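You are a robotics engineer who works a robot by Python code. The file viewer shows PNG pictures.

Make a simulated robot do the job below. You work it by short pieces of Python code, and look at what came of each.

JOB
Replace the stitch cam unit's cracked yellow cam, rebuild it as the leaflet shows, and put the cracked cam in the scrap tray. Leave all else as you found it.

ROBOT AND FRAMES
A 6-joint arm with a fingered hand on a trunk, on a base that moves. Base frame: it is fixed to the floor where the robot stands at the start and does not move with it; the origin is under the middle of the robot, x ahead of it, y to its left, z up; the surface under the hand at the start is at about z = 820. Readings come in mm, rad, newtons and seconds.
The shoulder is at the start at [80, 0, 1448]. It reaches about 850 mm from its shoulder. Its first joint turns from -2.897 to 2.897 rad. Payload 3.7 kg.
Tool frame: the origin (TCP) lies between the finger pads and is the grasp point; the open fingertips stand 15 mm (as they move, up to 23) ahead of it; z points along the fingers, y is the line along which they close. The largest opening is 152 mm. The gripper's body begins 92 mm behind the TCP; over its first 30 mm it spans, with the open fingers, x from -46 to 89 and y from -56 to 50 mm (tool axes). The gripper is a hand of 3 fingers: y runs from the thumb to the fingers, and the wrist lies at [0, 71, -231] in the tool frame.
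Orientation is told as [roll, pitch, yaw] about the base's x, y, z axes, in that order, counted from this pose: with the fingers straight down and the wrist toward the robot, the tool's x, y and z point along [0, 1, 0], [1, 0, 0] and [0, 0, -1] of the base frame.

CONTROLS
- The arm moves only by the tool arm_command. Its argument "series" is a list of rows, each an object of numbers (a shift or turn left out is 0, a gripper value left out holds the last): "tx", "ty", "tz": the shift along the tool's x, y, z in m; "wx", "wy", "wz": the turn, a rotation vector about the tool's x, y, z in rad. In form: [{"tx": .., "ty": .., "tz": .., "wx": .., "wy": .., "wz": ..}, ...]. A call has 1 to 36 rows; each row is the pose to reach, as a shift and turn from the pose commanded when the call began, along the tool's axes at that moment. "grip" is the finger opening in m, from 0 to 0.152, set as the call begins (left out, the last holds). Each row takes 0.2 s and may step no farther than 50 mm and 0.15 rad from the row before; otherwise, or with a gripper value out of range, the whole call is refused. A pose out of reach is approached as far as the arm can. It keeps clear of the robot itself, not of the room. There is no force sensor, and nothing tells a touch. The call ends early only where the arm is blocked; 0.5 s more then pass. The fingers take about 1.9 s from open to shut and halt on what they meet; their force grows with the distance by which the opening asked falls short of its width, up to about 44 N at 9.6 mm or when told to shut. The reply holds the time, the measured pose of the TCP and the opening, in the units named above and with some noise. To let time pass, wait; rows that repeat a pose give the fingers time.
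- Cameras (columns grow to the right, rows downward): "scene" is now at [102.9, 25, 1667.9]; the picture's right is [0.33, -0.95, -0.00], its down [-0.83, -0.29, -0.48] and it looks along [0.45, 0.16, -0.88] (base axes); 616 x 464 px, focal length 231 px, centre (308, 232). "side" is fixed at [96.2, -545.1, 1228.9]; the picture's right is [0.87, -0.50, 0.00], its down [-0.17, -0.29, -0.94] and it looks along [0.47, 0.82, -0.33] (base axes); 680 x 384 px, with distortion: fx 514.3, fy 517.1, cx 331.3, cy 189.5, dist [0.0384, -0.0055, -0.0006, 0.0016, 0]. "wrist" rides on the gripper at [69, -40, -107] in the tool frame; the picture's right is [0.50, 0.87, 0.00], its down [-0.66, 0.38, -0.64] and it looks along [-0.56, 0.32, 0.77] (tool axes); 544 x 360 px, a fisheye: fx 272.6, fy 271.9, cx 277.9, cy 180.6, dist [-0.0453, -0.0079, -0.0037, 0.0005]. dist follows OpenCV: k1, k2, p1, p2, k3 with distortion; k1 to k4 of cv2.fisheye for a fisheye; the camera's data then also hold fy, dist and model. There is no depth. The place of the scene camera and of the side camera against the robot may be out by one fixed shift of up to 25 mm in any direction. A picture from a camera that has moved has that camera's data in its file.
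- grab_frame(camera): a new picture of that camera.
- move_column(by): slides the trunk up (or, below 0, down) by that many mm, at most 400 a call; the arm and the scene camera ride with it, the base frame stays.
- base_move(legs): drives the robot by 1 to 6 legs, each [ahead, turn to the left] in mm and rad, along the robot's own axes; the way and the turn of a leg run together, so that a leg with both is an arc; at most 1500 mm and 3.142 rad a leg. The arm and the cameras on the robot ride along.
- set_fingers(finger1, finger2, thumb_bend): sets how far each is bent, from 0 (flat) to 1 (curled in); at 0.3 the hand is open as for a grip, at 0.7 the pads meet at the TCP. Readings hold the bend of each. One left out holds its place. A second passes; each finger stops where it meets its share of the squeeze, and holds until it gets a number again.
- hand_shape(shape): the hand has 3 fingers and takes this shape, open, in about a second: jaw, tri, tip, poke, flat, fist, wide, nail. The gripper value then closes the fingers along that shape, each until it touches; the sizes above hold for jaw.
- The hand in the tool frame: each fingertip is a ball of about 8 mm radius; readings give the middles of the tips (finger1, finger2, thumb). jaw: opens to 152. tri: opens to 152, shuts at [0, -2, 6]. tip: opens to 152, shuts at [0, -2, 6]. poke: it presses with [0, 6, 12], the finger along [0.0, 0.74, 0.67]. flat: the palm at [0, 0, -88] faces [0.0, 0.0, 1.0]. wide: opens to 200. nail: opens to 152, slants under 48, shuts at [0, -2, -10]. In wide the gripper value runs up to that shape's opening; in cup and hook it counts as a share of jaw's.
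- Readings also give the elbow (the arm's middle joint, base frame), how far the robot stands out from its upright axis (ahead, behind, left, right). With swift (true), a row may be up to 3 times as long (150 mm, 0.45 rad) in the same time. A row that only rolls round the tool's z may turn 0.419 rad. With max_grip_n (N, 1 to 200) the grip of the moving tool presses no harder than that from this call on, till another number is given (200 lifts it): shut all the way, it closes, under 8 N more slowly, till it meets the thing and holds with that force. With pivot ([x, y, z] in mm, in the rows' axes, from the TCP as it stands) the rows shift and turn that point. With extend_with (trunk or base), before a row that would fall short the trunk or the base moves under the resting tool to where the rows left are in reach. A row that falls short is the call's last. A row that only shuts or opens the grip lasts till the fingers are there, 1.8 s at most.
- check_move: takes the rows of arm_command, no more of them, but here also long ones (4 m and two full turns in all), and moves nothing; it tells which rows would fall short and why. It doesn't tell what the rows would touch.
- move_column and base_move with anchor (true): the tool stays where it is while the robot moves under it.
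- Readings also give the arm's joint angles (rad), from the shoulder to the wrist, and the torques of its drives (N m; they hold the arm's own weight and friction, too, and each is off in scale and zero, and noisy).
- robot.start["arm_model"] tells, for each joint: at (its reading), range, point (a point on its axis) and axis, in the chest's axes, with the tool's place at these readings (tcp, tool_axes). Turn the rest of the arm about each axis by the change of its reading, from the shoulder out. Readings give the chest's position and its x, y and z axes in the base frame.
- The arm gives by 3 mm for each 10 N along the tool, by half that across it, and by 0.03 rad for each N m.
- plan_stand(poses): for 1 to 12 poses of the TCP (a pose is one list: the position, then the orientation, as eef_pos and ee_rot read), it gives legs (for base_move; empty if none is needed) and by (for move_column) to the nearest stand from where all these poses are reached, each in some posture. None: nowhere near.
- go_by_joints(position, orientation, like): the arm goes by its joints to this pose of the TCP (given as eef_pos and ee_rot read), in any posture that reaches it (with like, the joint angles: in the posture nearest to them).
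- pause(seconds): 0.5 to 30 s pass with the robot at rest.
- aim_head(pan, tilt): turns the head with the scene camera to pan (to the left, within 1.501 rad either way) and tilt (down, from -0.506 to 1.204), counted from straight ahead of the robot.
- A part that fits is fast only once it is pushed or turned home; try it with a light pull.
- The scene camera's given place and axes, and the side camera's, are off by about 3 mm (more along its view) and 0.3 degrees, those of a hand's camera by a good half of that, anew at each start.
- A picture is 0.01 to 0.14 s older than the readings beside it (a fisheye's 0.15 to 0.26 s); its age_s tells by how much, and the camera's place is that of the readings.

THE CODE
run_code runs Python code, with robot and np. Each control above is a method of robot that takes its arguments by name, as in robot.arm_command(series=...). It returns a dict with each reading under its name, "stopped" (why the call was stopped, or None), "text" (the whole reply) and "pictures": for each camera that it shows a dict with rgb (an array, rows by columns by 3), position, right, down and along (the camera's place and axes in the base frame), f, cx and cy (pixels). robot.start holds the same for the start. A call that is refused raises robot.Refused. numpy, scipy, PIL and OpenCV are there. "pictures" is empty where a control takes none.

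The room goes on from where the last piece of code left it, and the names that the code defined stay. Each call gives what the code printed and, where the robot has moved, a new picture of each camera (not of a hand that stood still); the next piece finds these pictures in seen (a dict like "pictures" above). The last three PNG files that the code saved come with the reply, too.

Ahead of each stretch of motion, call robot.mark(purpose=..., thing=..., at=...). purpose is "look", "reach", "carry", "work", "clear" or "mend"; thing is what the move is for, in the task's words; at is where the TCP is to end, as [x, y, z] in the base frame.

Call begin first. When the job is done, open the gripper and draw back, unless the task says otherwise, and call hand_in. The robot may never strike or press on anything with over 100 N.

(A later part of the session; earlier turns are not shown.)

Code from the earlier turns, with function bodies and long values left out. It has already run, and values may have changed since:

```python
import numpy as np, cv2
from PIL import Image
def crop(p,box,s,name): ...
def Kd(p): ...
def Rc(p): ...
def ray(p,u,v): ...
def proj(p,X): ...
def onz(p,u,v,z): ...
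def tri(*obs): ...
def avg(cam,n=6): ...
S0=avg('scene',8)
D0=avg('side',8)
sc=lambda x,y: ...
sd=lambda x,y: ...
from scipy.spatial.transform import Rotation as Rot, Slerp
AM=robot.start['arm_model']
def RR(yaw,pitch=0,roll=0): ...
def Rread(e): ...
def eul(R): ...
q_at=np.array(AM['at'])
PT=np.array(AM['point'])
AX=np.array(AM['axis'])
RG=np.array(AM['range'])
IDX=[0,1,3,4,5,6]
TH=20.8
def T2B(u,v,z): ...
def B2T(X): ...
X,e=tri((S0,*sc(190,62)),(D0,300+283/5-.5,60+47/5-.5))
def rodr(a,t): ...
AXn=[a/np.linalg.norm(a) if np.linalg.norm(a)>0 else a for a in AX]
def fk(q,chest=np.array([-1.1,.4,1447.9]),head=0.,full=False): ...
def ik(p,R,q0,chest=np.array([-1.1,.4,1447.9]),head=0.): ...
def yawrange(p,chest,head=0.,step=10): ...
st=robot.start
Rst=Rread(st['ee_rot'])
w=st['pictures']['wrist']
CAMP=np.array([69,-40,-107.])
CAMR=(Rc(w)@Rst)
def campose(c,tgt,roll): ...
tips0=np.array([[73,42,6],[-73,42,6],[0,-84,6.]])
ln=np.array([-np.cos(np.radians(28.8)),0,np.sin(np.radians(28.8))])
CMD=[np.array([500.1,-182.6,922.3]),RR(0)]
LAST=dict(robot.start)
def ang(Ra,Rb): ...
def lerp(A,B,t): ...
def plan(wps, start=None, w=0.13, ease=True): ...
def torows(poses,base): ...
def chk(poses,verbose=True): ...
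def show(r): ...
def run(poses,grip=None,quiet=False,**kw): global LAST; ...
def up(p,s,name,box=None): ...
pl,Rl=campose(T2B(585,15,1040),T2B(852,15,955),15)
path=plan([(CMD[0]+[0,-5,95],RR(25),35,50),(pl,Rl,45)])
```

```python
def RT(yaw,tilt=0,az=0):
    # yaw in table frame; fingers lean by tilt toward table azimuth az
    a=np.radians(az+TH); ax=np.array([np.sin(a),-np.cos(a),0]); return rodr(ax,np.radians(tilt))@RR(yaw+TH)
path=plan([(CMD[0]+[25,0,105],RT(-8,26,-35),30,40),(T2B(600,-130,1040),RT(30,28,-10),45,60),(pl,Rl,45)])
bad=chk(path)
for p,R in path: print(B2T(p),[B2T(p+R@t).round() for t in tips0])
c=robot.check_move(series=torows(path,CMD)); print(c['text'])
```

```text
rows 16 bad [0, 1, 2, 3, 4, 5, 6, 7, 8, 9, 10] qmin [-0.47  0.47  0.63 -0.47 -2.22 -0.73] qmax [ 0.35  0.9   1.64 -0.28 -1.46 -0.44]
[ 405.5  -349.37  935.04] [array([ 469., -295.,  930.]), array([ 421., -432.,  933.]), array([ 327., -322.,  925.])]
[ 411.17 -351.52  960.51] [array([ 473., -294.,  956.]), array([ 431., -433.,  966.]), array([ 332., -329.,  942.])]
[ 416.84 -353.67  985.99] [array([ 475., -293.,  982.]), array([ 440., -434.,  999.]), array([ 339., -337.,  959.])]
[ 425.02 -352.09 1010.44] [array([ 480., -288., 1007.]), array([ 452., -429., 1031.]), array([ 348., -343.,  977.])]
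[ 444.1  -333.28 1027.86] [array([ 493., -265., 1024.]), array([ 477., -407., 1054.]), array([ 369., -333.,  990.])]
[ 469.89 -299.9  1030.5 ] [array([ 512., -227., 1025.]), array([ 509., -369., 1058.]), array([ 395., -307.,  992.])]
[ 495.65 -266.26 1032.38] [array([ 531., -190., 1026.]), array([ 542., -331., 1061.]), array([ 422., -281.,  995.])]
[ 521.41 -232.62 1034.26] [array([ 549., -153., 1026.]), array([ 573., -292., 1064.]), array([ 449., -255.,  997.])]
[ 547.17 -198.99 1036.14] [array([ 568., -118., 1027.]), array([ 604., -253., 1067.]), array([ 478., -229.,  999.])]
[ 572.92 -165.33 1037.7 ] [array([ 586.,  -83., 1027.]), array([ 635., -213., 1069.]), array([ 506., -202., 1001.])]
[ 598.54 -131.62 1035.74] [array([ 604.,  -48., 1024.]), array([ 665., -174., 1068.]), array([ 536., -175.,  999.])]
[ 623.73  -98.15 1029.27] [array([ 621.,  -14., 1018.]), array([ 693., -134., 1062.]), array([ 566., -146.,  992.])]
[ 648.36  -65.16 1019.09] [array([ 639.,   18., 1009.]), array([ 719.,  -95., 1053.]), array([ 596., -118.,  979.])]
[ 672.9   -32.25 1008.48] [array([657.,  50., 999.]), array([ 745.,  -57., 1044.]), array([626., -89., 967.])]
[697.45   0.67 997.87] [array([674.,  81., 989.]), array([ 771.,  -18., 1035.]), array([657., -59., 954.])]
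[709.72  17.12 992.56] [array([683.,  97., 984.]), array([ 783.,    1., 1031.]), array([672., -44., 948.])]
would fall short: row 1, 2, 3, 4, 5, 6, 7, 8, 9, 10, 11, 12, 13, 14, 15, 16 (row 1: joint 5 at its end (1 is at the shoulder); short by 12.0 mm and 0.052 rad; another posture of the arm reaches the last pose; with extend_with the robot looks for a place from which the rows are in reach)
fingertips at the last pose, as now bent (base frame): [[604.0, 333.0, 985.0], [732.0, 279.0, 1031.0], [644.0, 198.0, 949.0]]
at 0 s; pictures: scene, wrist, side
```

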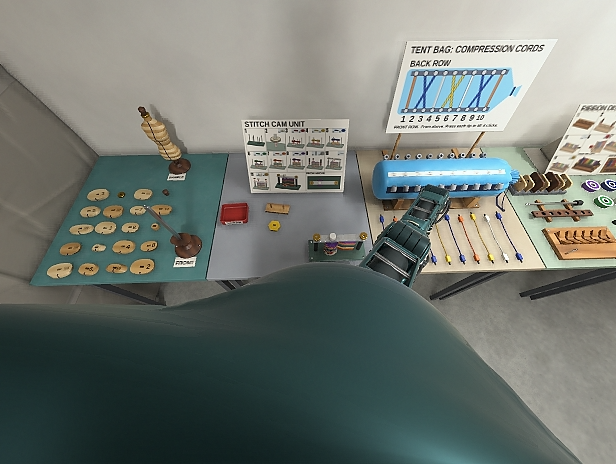

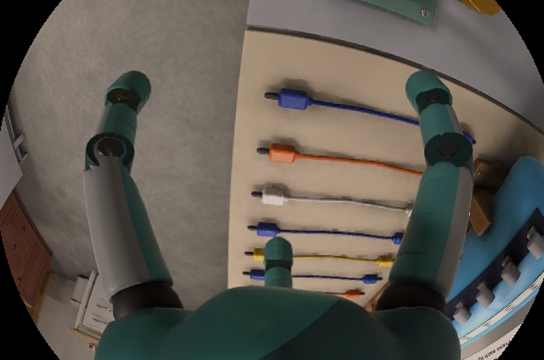

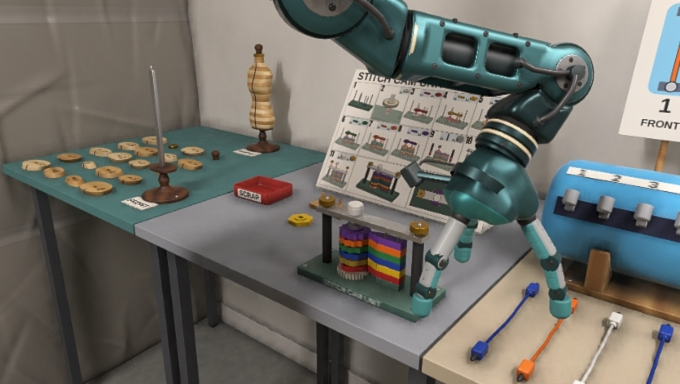

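```python
path=plan([(CMD[0]+[112,-10,98],RT(-5,22,-35),40,40),(T2B(640,-130,1035),RT(38,25,-10),45,60),(pl,Rl,45)])
bad=chk(path)
for p,R in path: print(B2T(p),[B2T(p+R@t).round() for t in tips0])
c=robot.check_move(series=torows(path,CMD)); print(c['text'])
print('bag',B2T(onz(S0,378,190,900)),B2T(onz(S0,440,172,950)))
if 'would fall short' not in c['text']:
    robot.mark(purpose='look',thing='leaflet',at=pl.tolist())
    r=run(path)
    WL=avg('wrist',5); up(WL,2.6,'a.png')
```

```text
rows 15 bad [0, 1, 2, 5, 6, 7] qmin [-0.47  0.71  0.62 -0.51 -2.05 -0.78] qmax [ 0.35  0.9   1.19 -0.27 -1.46 -0.42]
[ 416.12 -354.82  935.34] [array([ 480., -299.,  930.]), array([ 433., -438.,  933.]), array([ 337., -328.,  925.])]
[ 443.04 -367.89  961.42] [array([ 503., -308.,  957.]), array([ 465., -449.,  966.]), array([ 363., -348.,  944.])]
[ 469.95 -380.96  987.49] [array([ 526., -318.,  983.]), array([ 498., -460., 1000.]), array([ 390., -368.,  963.])]
[ 497.88 -386.69 1011.79] [array([ 548., -319., 1006.]), array([ 531., -462., 1031.]), array([ 420., -382.,  981.])]
[ 523.57 -358.62 1022.43] [array([ 566., -286., 1015.]), array([ 564., -429., 1046.]), array([ 446., -364.,  990.])]
[ 543.81 -318.88 1024.62] [array([ 578., -242., 1016.]), array([ 592., -384., 1049.]), array([ 468., -334.,  992.])]
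[ 564.05 -279.14 1026.8 ] [array([ 590., -200., 1017.]), array([ 619., -338., 1053.]), array([ 490., -303.,  995.])]
[ 584.29 -239.4  1028.99] [array([ 602., -158., 1017.]), array([ 645., -292., 1056.]), array([ 513., -271.,  997.])]
[ 604.52 -199.66 1031.17] [array([ 613., -117., 1018.]), array([ 670., -245., 1059.]), array([ 537., -240., 1000.])]
[ 624.7  -159.86 1032.45] [array([ 625.,  -77., 1018.]), array([ 695., -197., 1061.]), array([ 562., -207., 1002.])]
[ 644.44 -119.98 1029.11] [array([ 637.,  -37., 1014.]), array([ 717., -151., 1059.]), array([ 587., -173.,  998.])]
[ 663.46  -80.5  1020.68] [array([ 650.,    2., 1007.]), array([ 737., -106., 1053.]), array([ 611., -137.,  986.])]
[ 681.97  -41.44 1009.46] [array([663.,  40., 998.]), array([ 756.,  -63., 1044.]), array([ 636., -100.,  971.])]
[700.47  -2.4  998.19] [array([677.,  78., 989.]), array([ 774.,  -20., 1035.]), array([660., -63., 956.])]
[709.72  17.12 992.56] [array([683.,  97., 984.]), array([ 783.,    1., 1031.]), array([672., -44., 948.])]
would fall short: row 1, 2, 3, 4, 5, 6, 7, 8, 9, 10, 11, 12, 13, 14 (row 1: joint 5 at its end (1 is at the shoulder); short by 10.0 mm and 0.035 rad; another posture of the arm reaches the last pose; with extend_with the robot looks for a place from which the rows are in reach)
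fingertips at the last pose, as now bent (base frame): [[604.0, 333.0, 985.0], [732.0, 279.0, 1031.0], [644.0, 198.0, 949.0]]
bag [ 716.34 -326.74  900.  ] [ 762.2 -578.8  950. ]
at 0 s; pictures: scene, wrist, side
```

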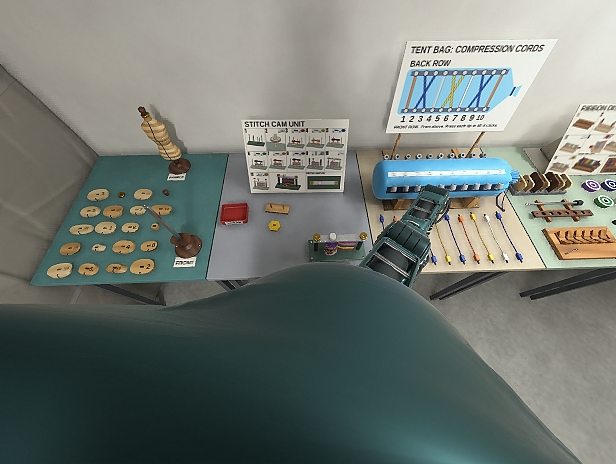

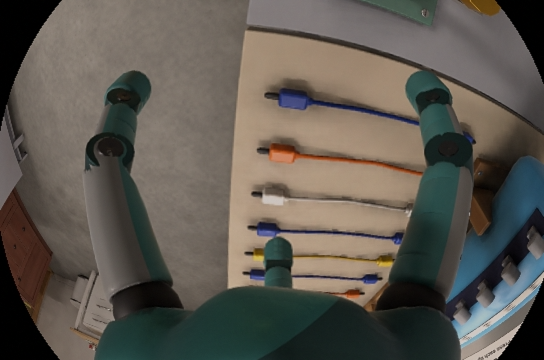

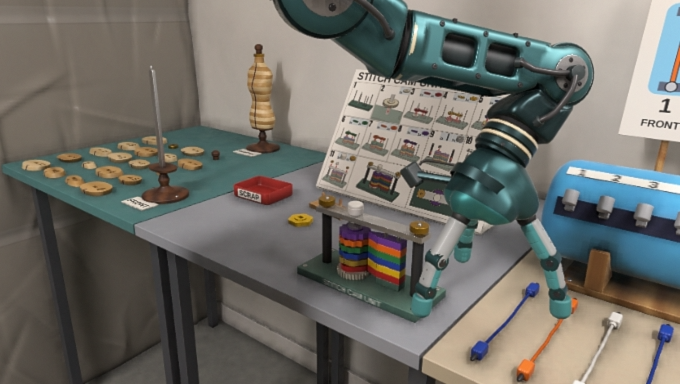

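```python
def jpath(qs,v=42):
    ch=np.array(LAST['chest position']); hd=LAST['robot x, y, heading'][2]
    from scipy.interpolate import PchipInterpolator
    qs=np.array(qs); s=np.r_[0,np.cumsum(np.linalg.norm(np.diff(qs,axis=0),axis=1))]
    f=PchipInterpolator(s,qs); return [fk(f(t),ch,hd) for t in np.linspace(0,s[-1],14)[1:-1]]
q0=np.array(LAST['joint angles']); q0[5]=-2.0
qf,ok=ik(pl,Rl,[-.3,.8,0,.7,-.5,-1.5,-1.]); print(qf,ok)
q1=np.array([0.27,0.95,0,0.62,-0.27,-1.80,-0.45])
mid=jpath([q0,q1,qf])
path=plan([(p,R,42,10) for p,R in mid]+[(pl,Rl,42)])
bad=chk(path)
for p,R in path: print(B2T(p),[B2T(p+R@t).round() for t in tips0])
c=robot.check_move(series=torows(path,CMD)); print(c['text'])
```

```text
[-0.47  0.9   0.    0.63 -0.36 -1.46 -0.64] True
rows 17 bad [] qmin [-0.47  0.85  0.53 -0.36 -1.98 -0.64] qmax [ 0.35  0.95  0.64 -0.25 -1.46 -0.39]
[ 418.06 -357.17  931.67] [array([ 482., -303.,  927.]), array([ 433., -440.,  929.]), array([ 339., -329.,  922.])]
[ 448.87 -374.81  950.5 ] [array([ 512., -318.,  947.]), array([ 467., -457.,  954.]), array([ 370., -350.,  932.])]
[ 480.15 -388.01  971.97] [array([ 541., -329.,  970.]), array([ 501., -469.,  982.]), array([ 402., -368.,  947.])]
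[ 513.19 -396.12  992.87] [array([ 571., -334.,  992.]), array([ 537., -475., 1009.]), array([ 437., -382.,  961.])]
[ 548.99 -388.96 1005.64] [array([ 601., -322., 1005.]), array([ 579., -465., 1027.]), array([ 474., -383.,  968.])]
[ 581.83 -366.09 1008.65] [array([ 627., -295., 1007.]), array([ 618., -438., 1034.]), array([ 508., -369.,  968.])]
[ 610.79 -338.35 1010.84] [array([ 649., -263., 1009.]), array([ 653., -406., 1039.]), array([ 539., -349.,  968.])]
[ 636.14 -307.22 1012.27] [array([ 667., -229., 1010.]), array([ 683., -370., 1043.]), array([ 567., -326.,  968.])]
[ 657.93 -273.47 1012.89] [array([ 682., -193., 1010.]), array([ 710., -331., 1046.]), array([ 591., -299.,  968.])]
[ 675.91 -237.54 1012.63] [array([ 693., -155., 1009.]), array([ 732., -290., 1047.]), array([ 613., -269.,  967.])]
[ 690.29 -200.08 1011.54] [array([ 700., -116., 1007.]), array([ 750., -247., 1047.]), array([ 630., -237.,  966.])]
[ 701.67 -161.63 1009.79] [array([ 705.,  -77., 1004.]), array([ 765., -203., 1047.]), array([ 645., -204.,  964.])]
[ 709.55 -122.3  1007.26] [array([ 706.,  -38., 1001.]), array([ 776., -159., 1045.]), array([ 657., -170.,  961.])]
[ 713.1   -82.45 1003.81] [array([703.,   1., 997.]), array([ 782., -113., 1042.]), array([ 665., -134.,  958.])]
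[714.46 -42.52 999.89] [array([698.,  40., 992.]), array([ 786.,  -67., 1038.]), array([670., -98., 955.])]
[711.31  -2.76 995.01] [array([688.,  78., 987.]), array([ 784.,  -22., 1033.]), array([671., -62., 950.])]
[709.72  17.12 992.56] [array([683.,  97., 984.]), array([ 783.,    1., 1031.]), array([672., -44., 948.])]
every row is in reach
fingertips at the last pose, as now bent (base frame): [[604.0, 333.0, 985.0], [732.0, 279.0, 1031.0], [644.0, 198.0, 949.0]]
at 0 s; pictures: scene, wrist, side
```

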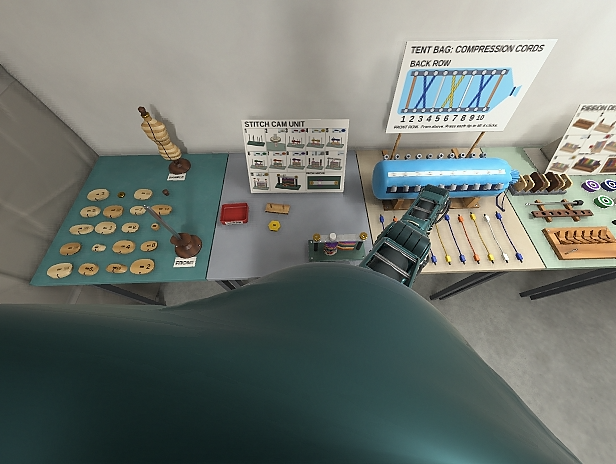

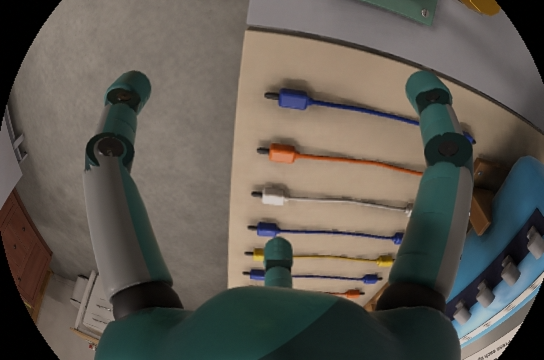

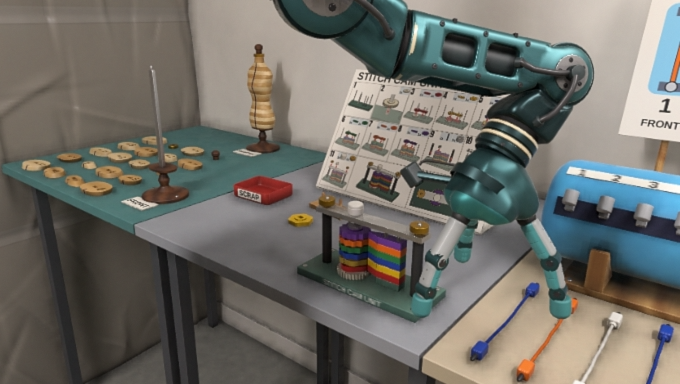

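```python
robot.mark(purpose='look',thing='leaflet',at=pl.tolist())
r=run(path)
WL=avg('wrist',6); up(WL,2.6,'a.png')
```

```text
t 4.0 T [712.34  19.19 992.3 ] cmdT [709.72  17.12 992.56] rpy [-21.26 -28.13  77.29] yaw_t 56.5 w 151.9 stop None chest z 1447.9
   q [-0.47  0.9   0.63 -0.36 -1.46 -0.63] tau [-0.36 16.1   5.83 -0.24  0.17 -0.09] tips [[72.7, 41.8, 5.9], [-73.5, 42.5, 6.6], [0.1, -83.4, 6.4]]
at 4 s; pictures: scene, wrist, side, a.png
```

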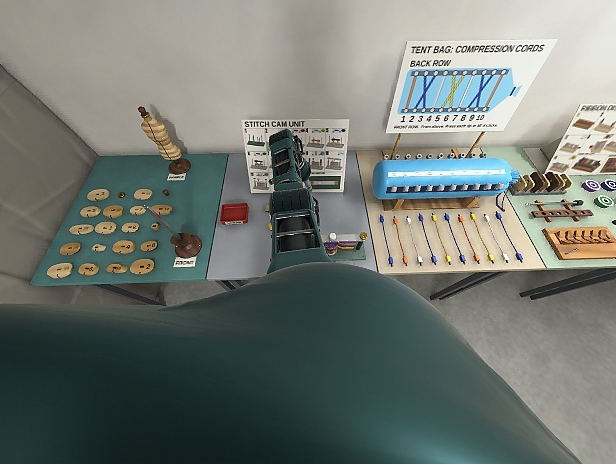

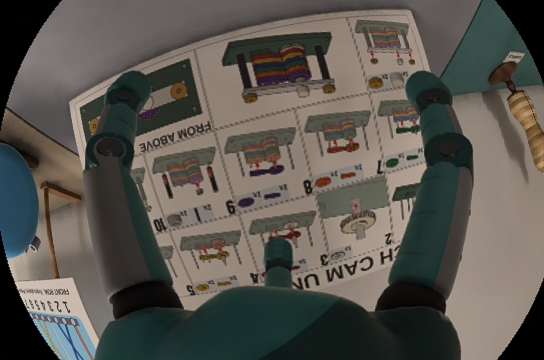

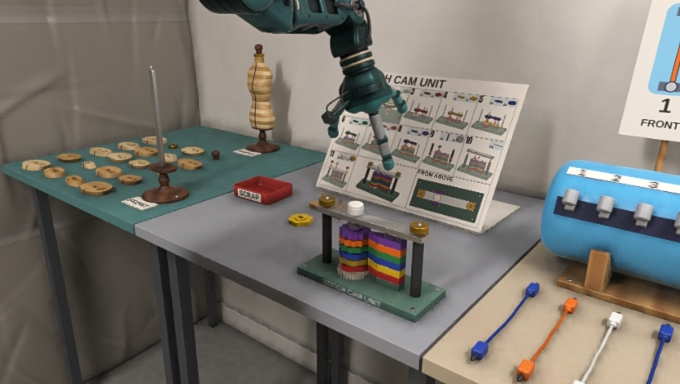

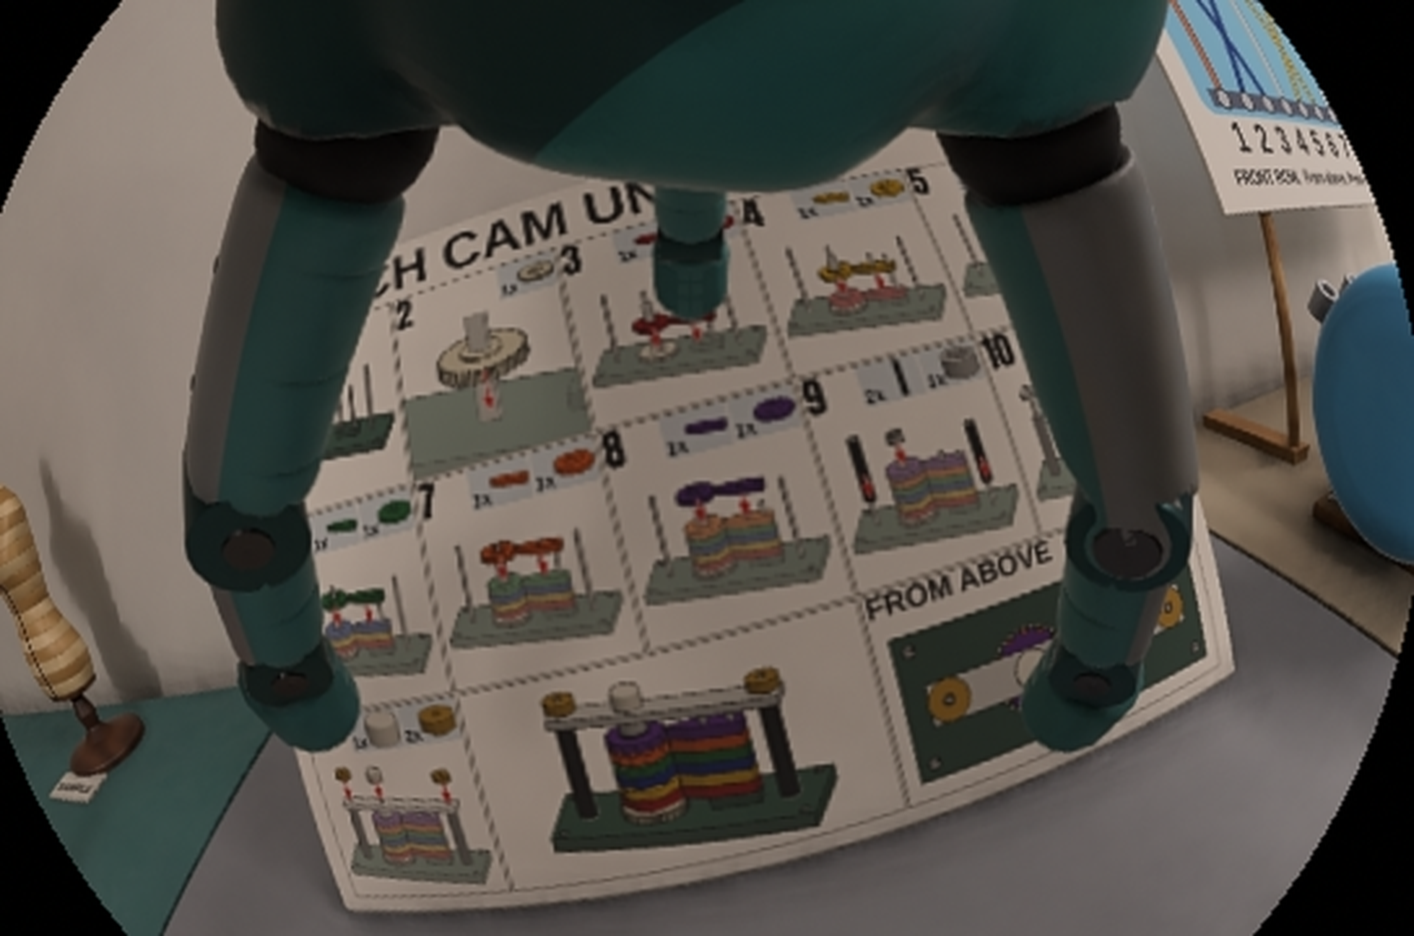

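```python
def rect(p,O,ex,ey,wmm,hmm,s):
    xs,ys=np.meshgrid(np.arange(0,wmm,1/s),np.arange(0,hmm,1/s))
    X=O+xs[...,None]*ex+ys[...,None]*ey; uv=proj(p,X.reshape(-1,3)).reshape(*xs.shape,2).astype(np.float32)
    return cv2.remap(p['rgb'],uv[...,0],uv[...,1],cv2.INTER_CUBIC)
def gam(a,g=1.6): return np.clip(a.astype(float)*g,0,255).astype(np.uint8)
O=T2B(930,235,1095); ex=T2B(0,-1,0); ey=T2B(-np.sin(np.radians(28.8)),0,-np.cos(np.radians(28.8)))
A=gam(rect(WL,O,ex,ey,440,330,5))
Image.fromarray(A[200:1150,250:1750]).save('a.png')
Image.fromarray(A[950:1650,0:1700]).save('b.png')
D1=avg('side',8)
Image.fromarray(gam(rect(D1,O,ex,ey,440,330,3),1.2)).save('c.png')
```

```text
at 4 s; pictures: a.png, b.png, c.png
```

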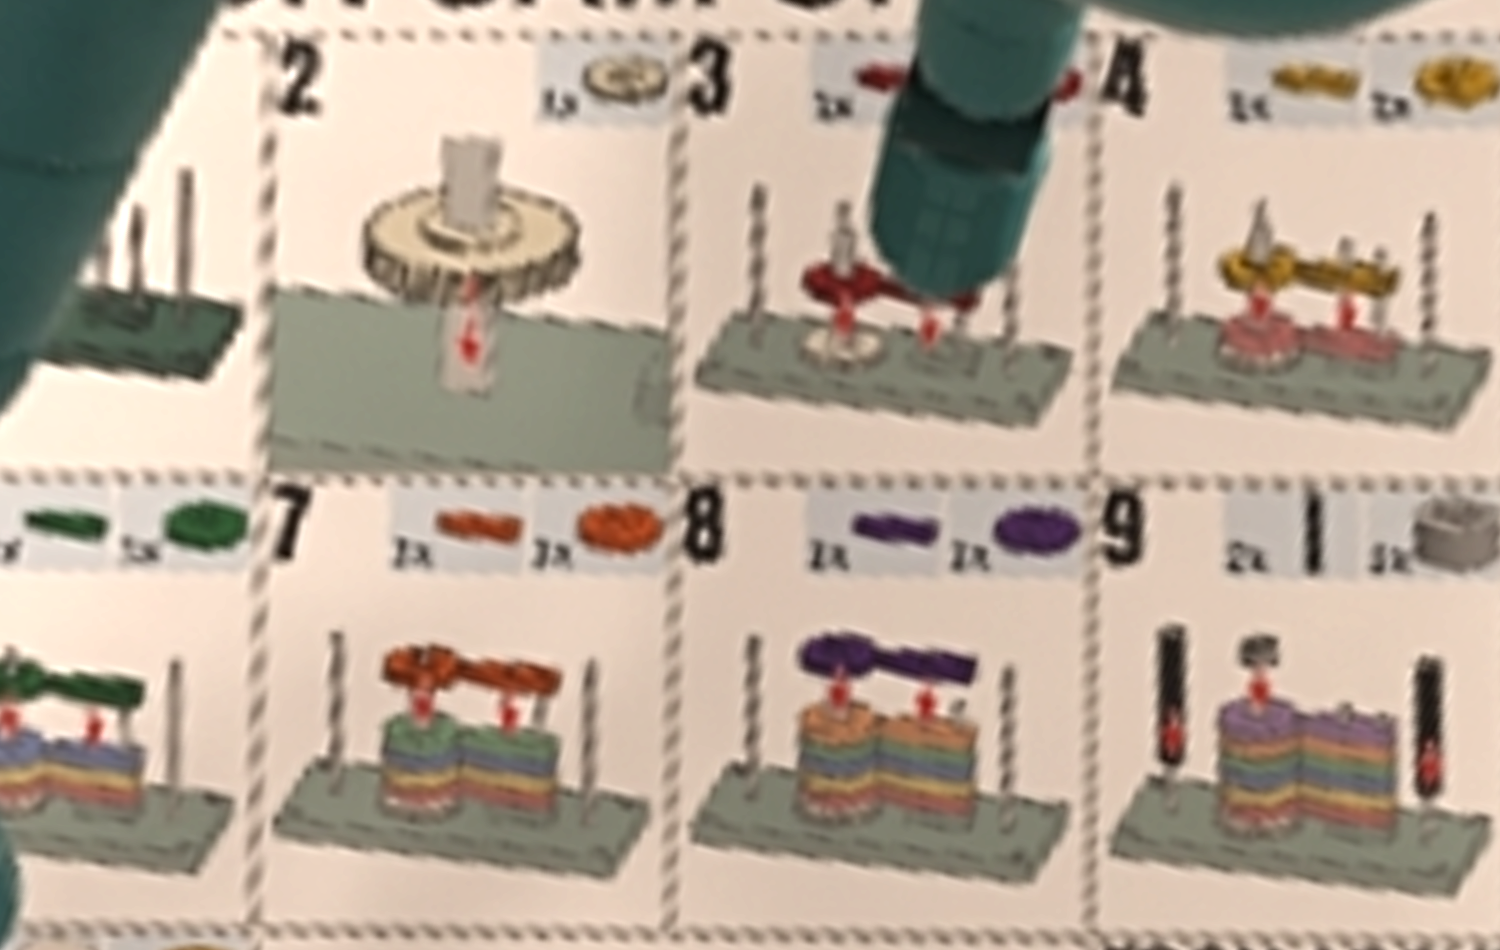

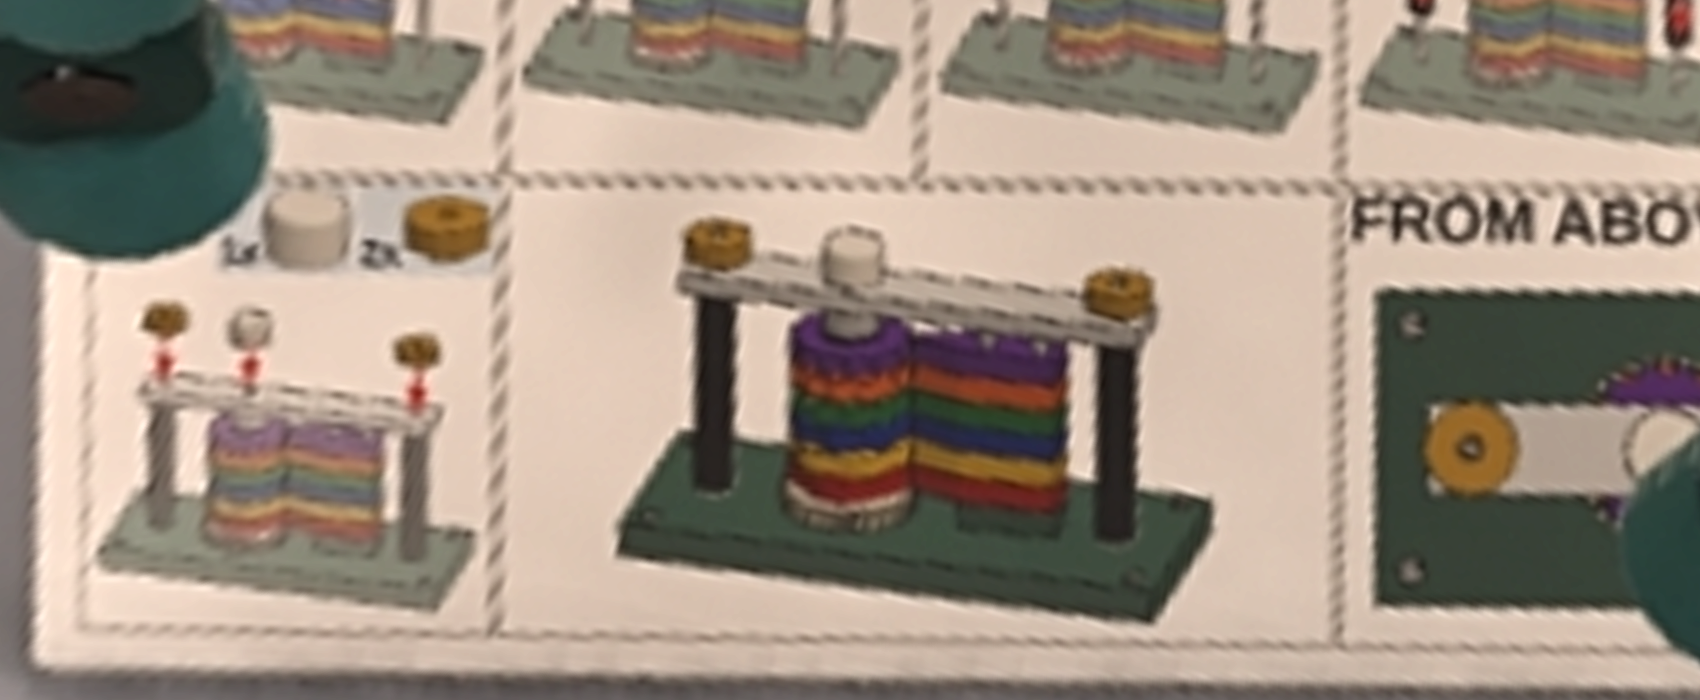

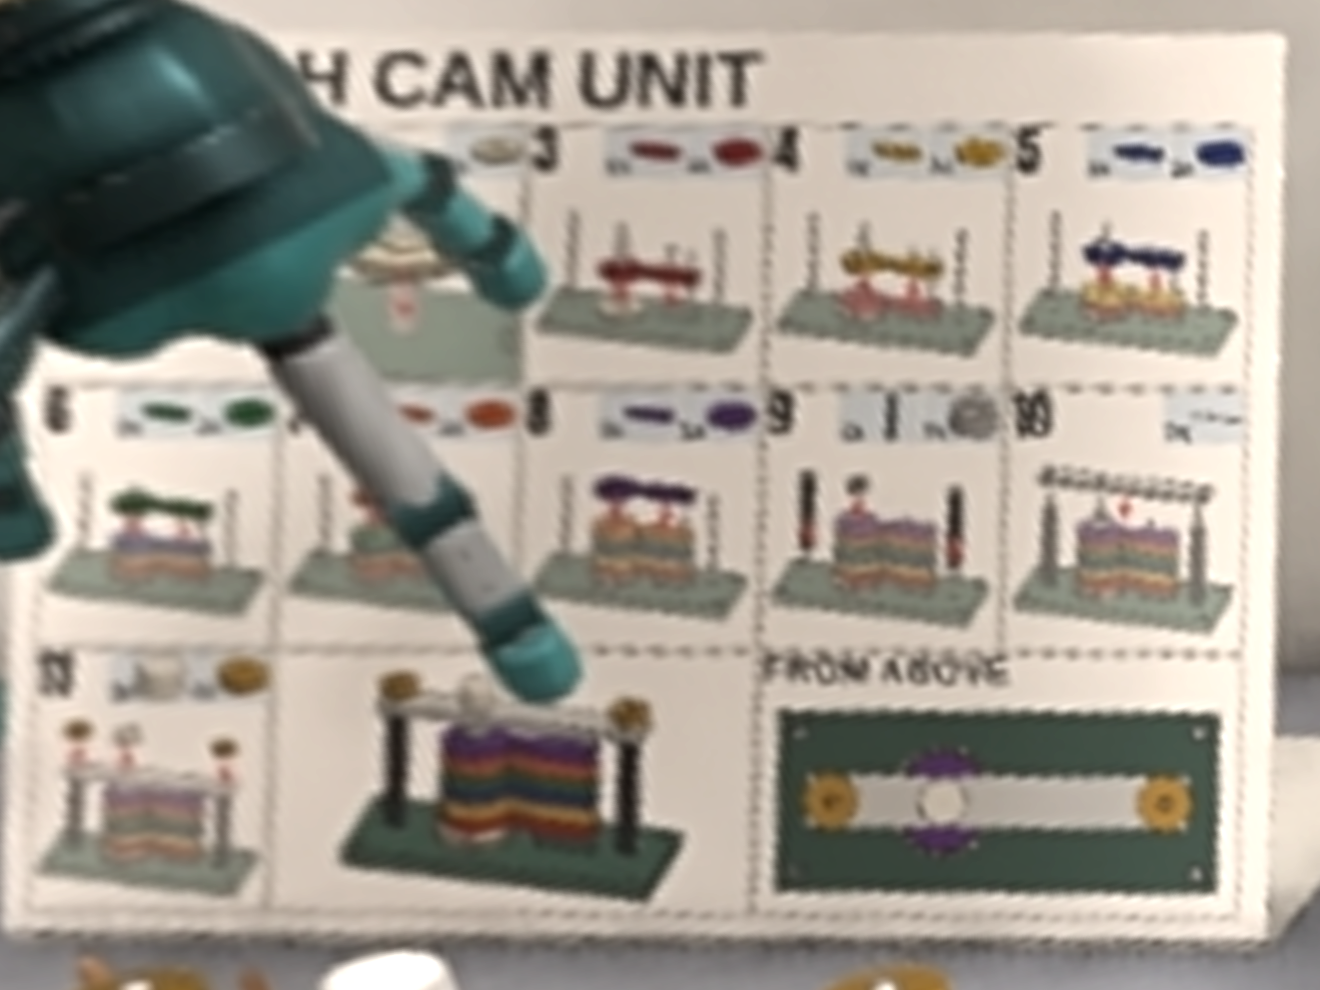

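```python
ph=T2B(481,-220,1010); Rh=RT(125)
path=plan([(T2B(600,-110,1025),RT(100,10,0),42,80),(ph,Rh,42)])
bad=chk(path)
print(min(min((p+R@t)[2] for t in tips0) for p,R in path))
c=robot.check_move(series=torows(path,CMD)); print(c['text'])
if 'would fall short' not in c['text']:
    robot.mark(purpose='reach',thing='right brass nut',at=ph.tolist())
    r=run(path,grip=90)
    W1=avg('wrist',6); up(W1,2.6,'a.png')
```

```text
rows 13 bad [] qmin [-0.46  0.34  0.71 -0.64 -1.64 -2.63] qmax [-0.01  0.87  1.76 -0.38 -1.5  -0.72]
952.7915232132212
every row is in reach
fingertips at the last pose, as now bent (base frame): [[452.0, -72.0, 1005.0], [534.0, 49.0, 1005.0], [597.0, -82.0, 1005.0]]
t 7.0 T [ 482.27 -217.86 1009.3 ] cmdT [ 481. -220. 1010.] rpy [  0.06  -0.06 145.99] yaw_t 125.2 w 90.2 stop None chest z 1447.9
   q [-0.02  0.34  1.77 -0.38 -1.51 -2.62] tau [-0.91 10.08  6.27 -0.43  0.46 -0.09] tips [[46.3, 26.1, 6.0], [-45.1, 26.2, 6.1], [0.6, -54.8, 6.8]]
at 7 s; pictures: scene, wrist, side, a.png
```

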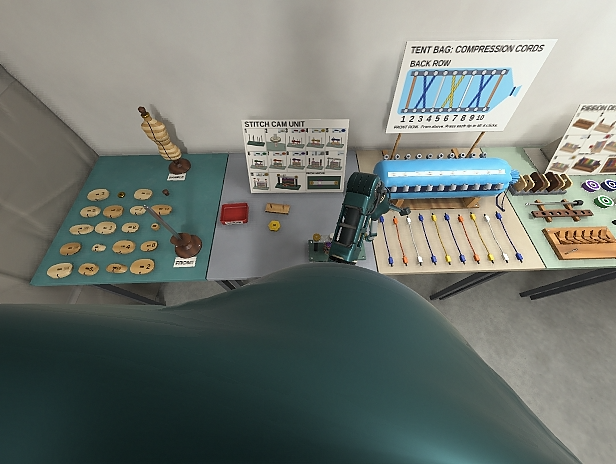

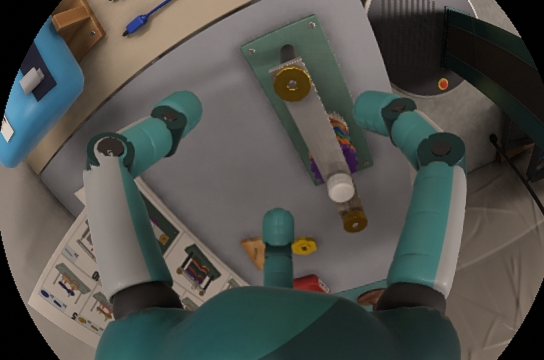

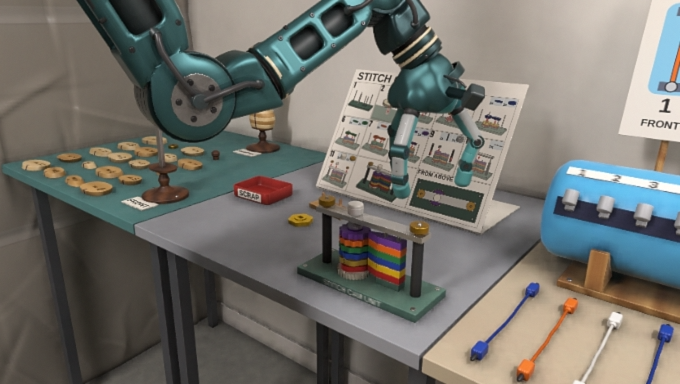

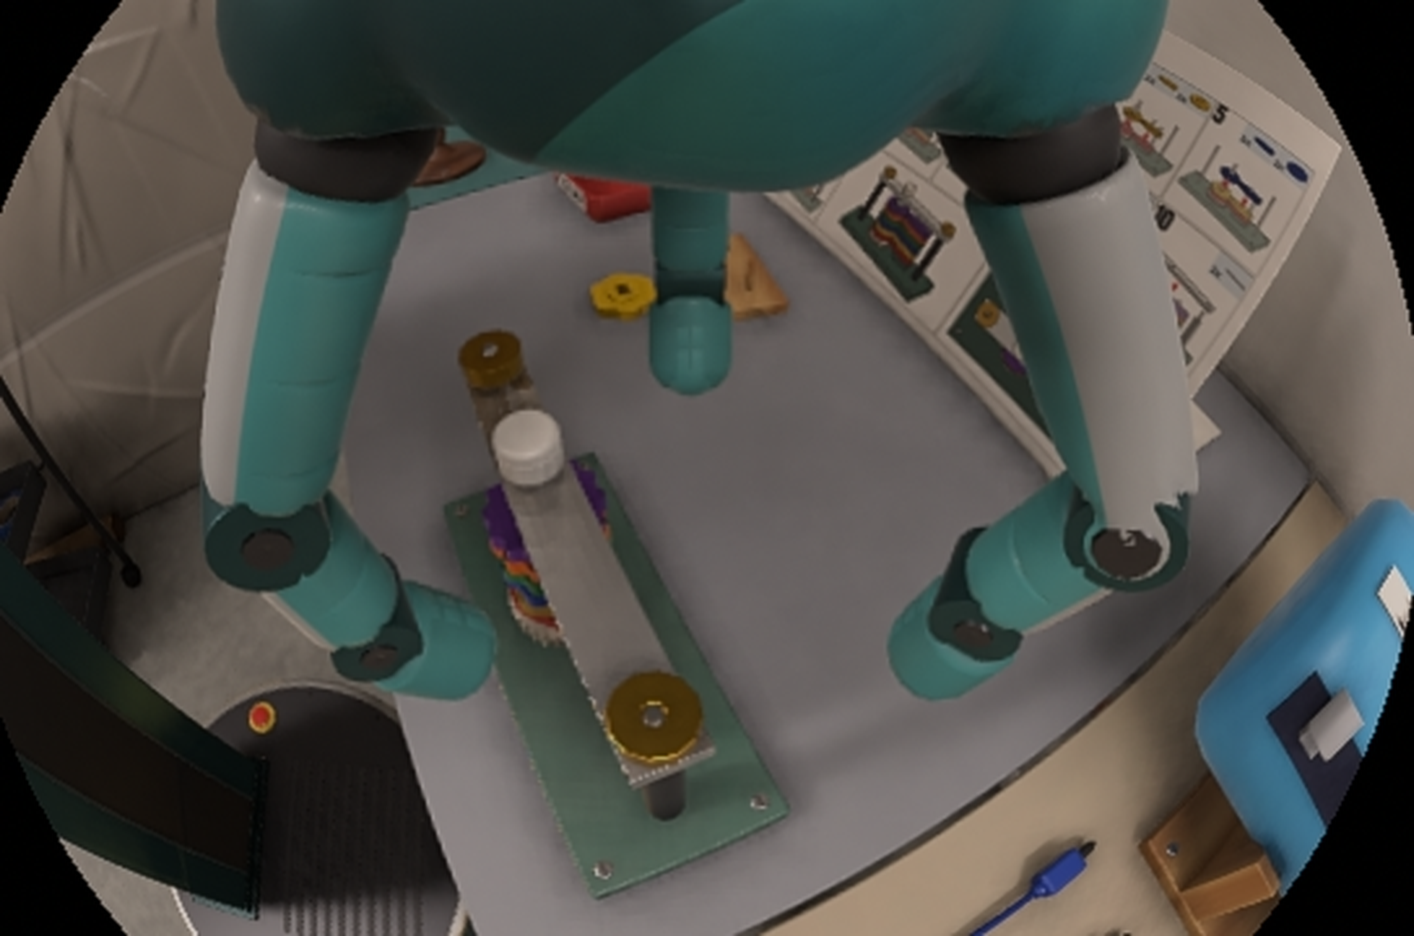

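```python
fs=[robot.grab_frame(camera='wrist')['pictures']['wrist'] for i in range(8)]
for f in fs: print((np.array(f['position'])-CMD[0])@CMD[1], np.degrees(Rot.from_matrix((Rc(f)@CMD[1]).T@CAMR).as_rotvec()))
print(r['text'])
def zoom(p,box,s,name,rot=False,g=1.0,grid=10,marks=None):
    a=gam(p['rgb'],g); x0,y0,x1,y1=box
    im=cv2.resize(a[y0:y1,x0:x1],None,fx=s,fy=s,interpolation=cv2.INTER_CUBIC)
    if marks is not None:
        for m in marks:
            m=np.atleast_2d(m); pts=((m-[x0,y0]+.5)*s-.5)
            for q in pts: cv2.circle(im,(int(round(q[0]*16)),int(round(q[1]*16))),20,(0,255,255),-1,cv2.LINE_AA,4)
    if grid:
        for x in range((x0//grid+1)*grid,x1,grid):
            X=int((x-x0+.5)*s); cv2.line(im,(X,0),(X,8),(255,255,255),1); cv2.putText(im,str(x),(X-12,20),0,.4,(255,255,255),1)
        for y in range((y0//grid+1)*grid,y1,grid):
            Y=int((y-y0+.5)*s); cv2.line(im,(0,Y),(8,Y),(255,255,255),1); cv2.putText(im,str(y),(10,Y+4),0,.4,(255,255,255),1)
    Image.fromarray(im).save(name); return im
D2=avg('side',8)
zoom(W1,(230,5,390,245),5,'a.png',g=1.3)
zoom(D2,(290,185,455,325),8,'b.png',g=1.2)
zoom(D2,(370,40,500,210),6,'c.png',g=1.2)
```

```text
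[  68.64  -37.85 -106.3 ] [-0.13  0.1   0.07]
[  68.64  -37.85 -106.3 ] [-0.13  0.1   0.07]
[  68.64  -37.85 -106.3 ] [-0.13  0.1   0.07]
[  68.64  -37.85 -106.3 ] [-0.13  0.1   0.07]
[  68.64  -37.85 -106.3 ] [-0.13  0.1   0.07]
[  68.64  -37.85 -106.3 ] [-0.13  0.1   0.07]
[  68.64  -37.85 -106.3 ] [-0.13  0.1   0.07]
[  68.64  -37.85 -106.3 ] [-0.13  0.1   0.07]
t: 7.0
eef_pos: [528.2, -32.4, 1009.3]
ee_rot: [0.001, -0.001, 2.548]
gripper_width: 90.2
shape: jaw
bend: [0.47, 0.47, 0.46]
fingertips: [[46.3, 26.1, 6.0], [-45.1, 26.2, 6.1], [0.6, -54.8, 6.8]]
joint angles: [-0.017, 0.337, 0.0, 1.766, -0.38, -1.506, -2.623]
joint torques: [-0.91, 10.08, 0.38, 6.27, -0.43, 0.46, -0.09]
elbow: [225.9, 1.4, 1136.1]
joints allow a turn about the tool's z of: [1.047, -0.349]
trunk travel left (down, up): [-808.0, 32.0]
robot x, y, heading: [1.7, 1.1, 0.001]
stands out: [602.0, 268.0, 304.0, 304.0]
chest position: [-1.2, 0.5, 1447.9]
chest axes: [[1.0, 0.0, 0.0], [0.0, 1.0, 0.0], [0.0, 0.0, 1.0]]
head pan, tilt: [0.332, 1.072]
at 7 s; pictures: a.png, b.png, c.png
```

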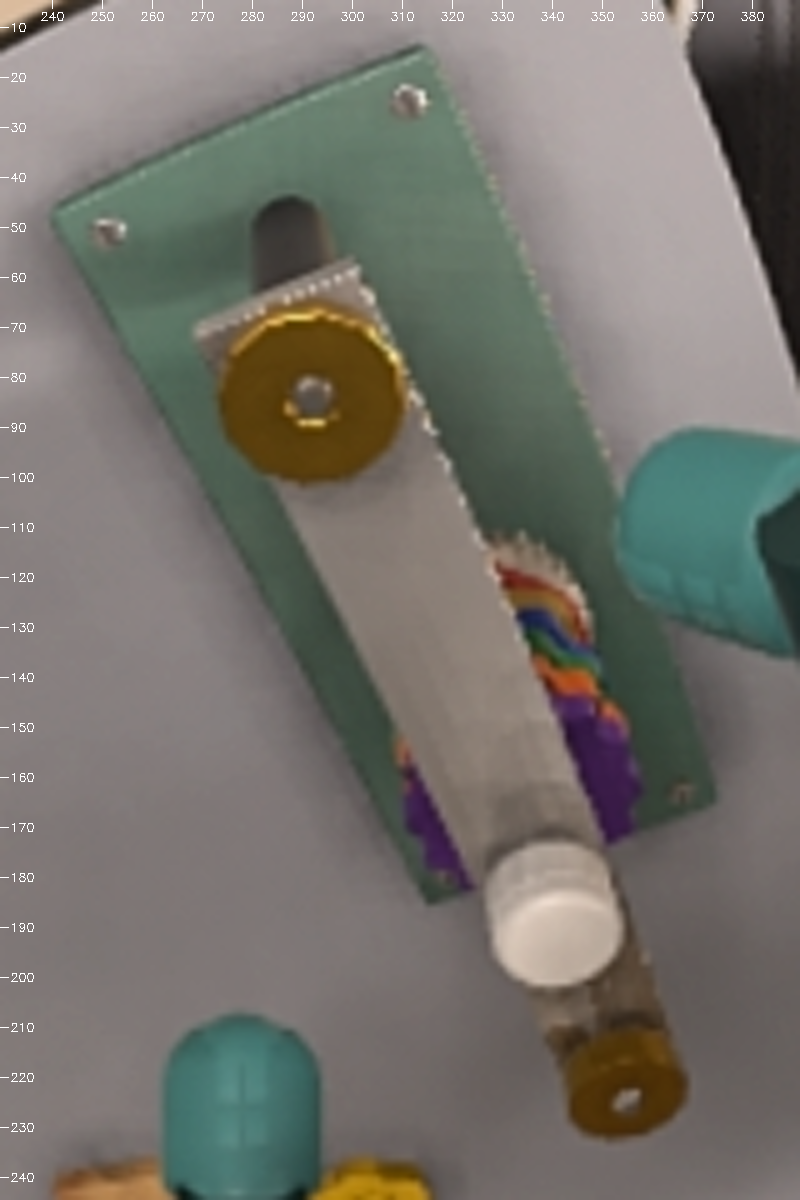

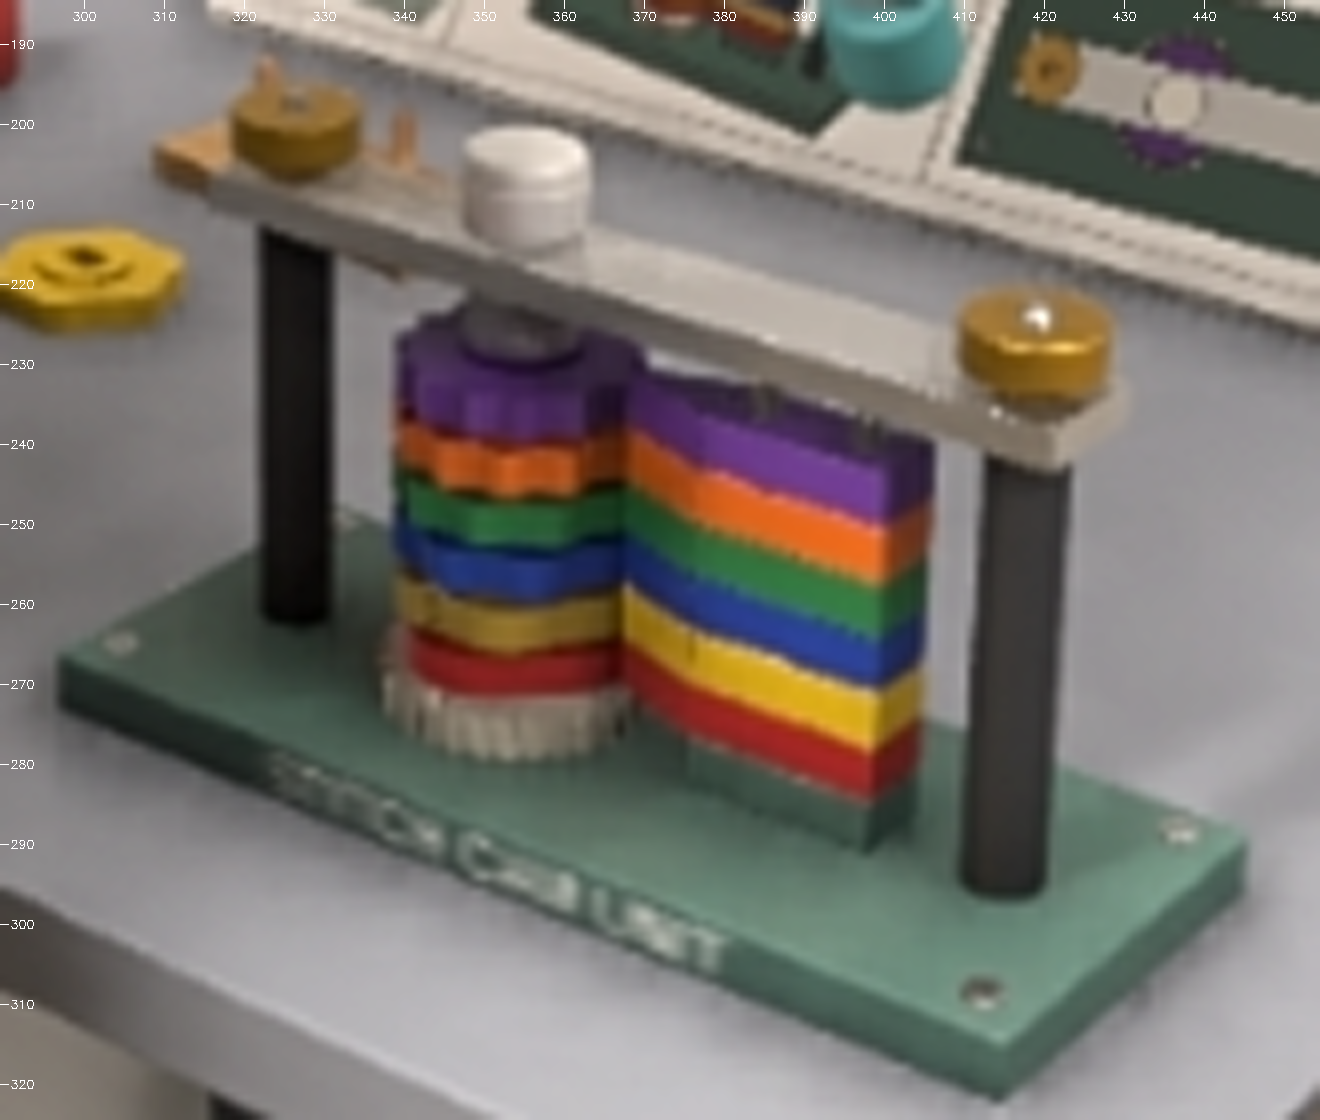

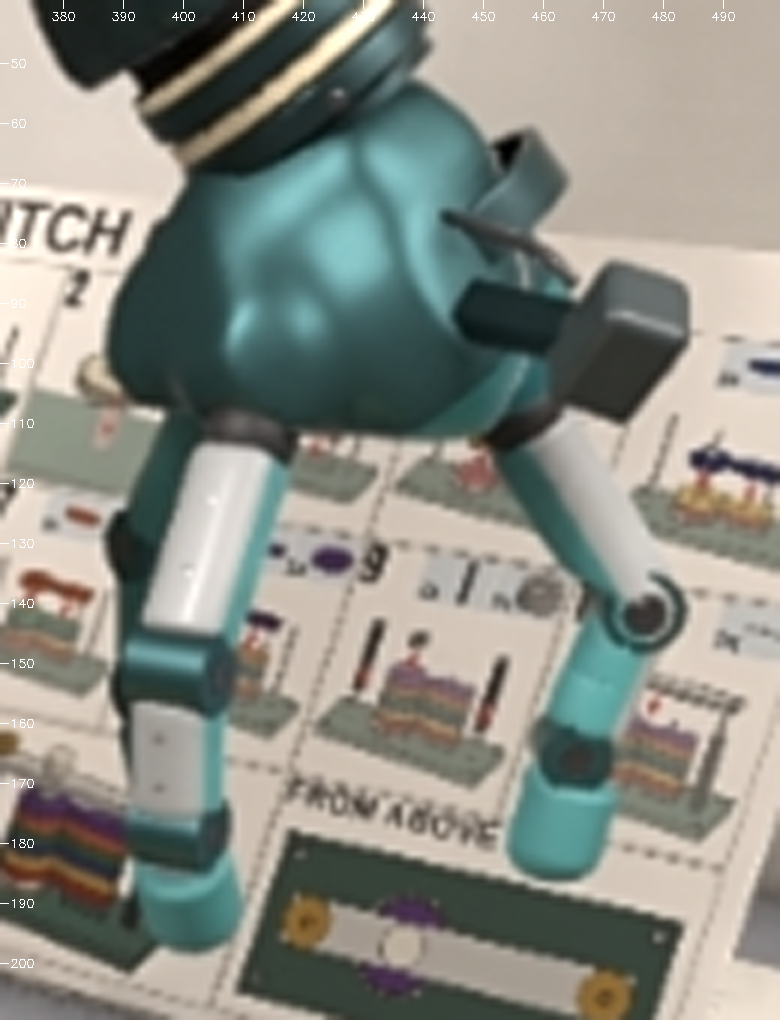

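```python
for i in range(3):
    r=robot.pause(seconds=0.5); f=robot.grab_frame(camera='wrist')['pictures']['wrist']
    print(B2T(r['eef_pos']),np.degrees(r['ee_rot']),B2T(f['position']),r['fingertips'],r['joint angles'],r['chest position'])
print('fk',B2T(fk(r['joint angles'],r['chest position'],0.001)[0]))
wz=lambda x,y:(230+(x+.5)/5-.5,5+(y+.5)/5-.5)
dz=lambda x,y:(290+(x+.5)/8-.5,185+(y+.5)/8-.5)
obs={'studR':((312,394),(1036,316)),'studL':((627,1099),(294,102)),'knobtop':((557,938),(527,152)),'scrFR':((409,100),(982,992)),'scrBR':((109,232),(1180,830)),'scrFL':((683,792),(120,643)),'cornFR':((426,46),(1003,1043)),'cornBR':((53,212),(1246,840)),'cornFL':((716,802),(58,657))}
for k,(a,b) in obs.items():
    X,e=tri((W1,*wz(*a)),(D2,*dz(*b))); print(k,B2T(X),e)
```

```text
[ 482.56 -217.65 1009.4 ] [  0.06   0.06 145.88] [ 446.59 -290.09 1116.3 ] [[46.3, 26.1, 6.0], [-45.1, 26.2, 6.1], [0.6, -54.8, 6.8]] [-0.019, 0.337, 0.0, 1.766, -0.382, -1.506, -2.62] [-1.3, 0.3, 1447.9]
[ 482.69 -217.59 1009.4 ] [  0.06   0.11 145.59] [ 446.72 -290.04 1116.4 ] [[46.3, 26.1, 6.0], [-45.1, 26.2, 6.1], [0.6, -54.8, 6.8]] [-0.019, 0.337, 0.0, 1.765, -0.382, -1.506, -2.62] [-1.2, 0.4, 1447.9]
[ 482.82 -217.53 1009.4 ] [  0.06   0.11 145.59] [ 446.76 -289.94 1116.4 ] [[46.3, 26.1, 6.0], [-45.1, 26.2, 6.1], [0.6, -54.8, 6.8]] [-0.019, 0.337, 0.0, 1.765, -0.382, -1.506, -2.62] [-1.2, 0.5, 1447.9]
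fk [ 481.05 -216.42 1009.25]
studR [ 461.42 -233.2   955.45] [2.19, 2.19]
studL [460.42 -74.26 951.67] [6.22, 6.22]
knobtop [ 460.98 -128.99  956.29] [4.94, 4.94]
scrFR [ 428.91 -248.    848.31] [1.61, 1.61]
scrBR [ 493.56 -248.37  850.54] [0.36, 0.36]
scrFL [425.81 -58.44 847.55] [4.98, 4.98]
cornFR [ 421.06 -256.96  846.15] [1.73, 1.73]
cornBR [ 501.9  -257.06  848.06] [0.26, 0.26]
cornFL [417.83 -49.06 844.64] [4.86, 4.86]
at 8 s; pictures: scene, wrist, side
```

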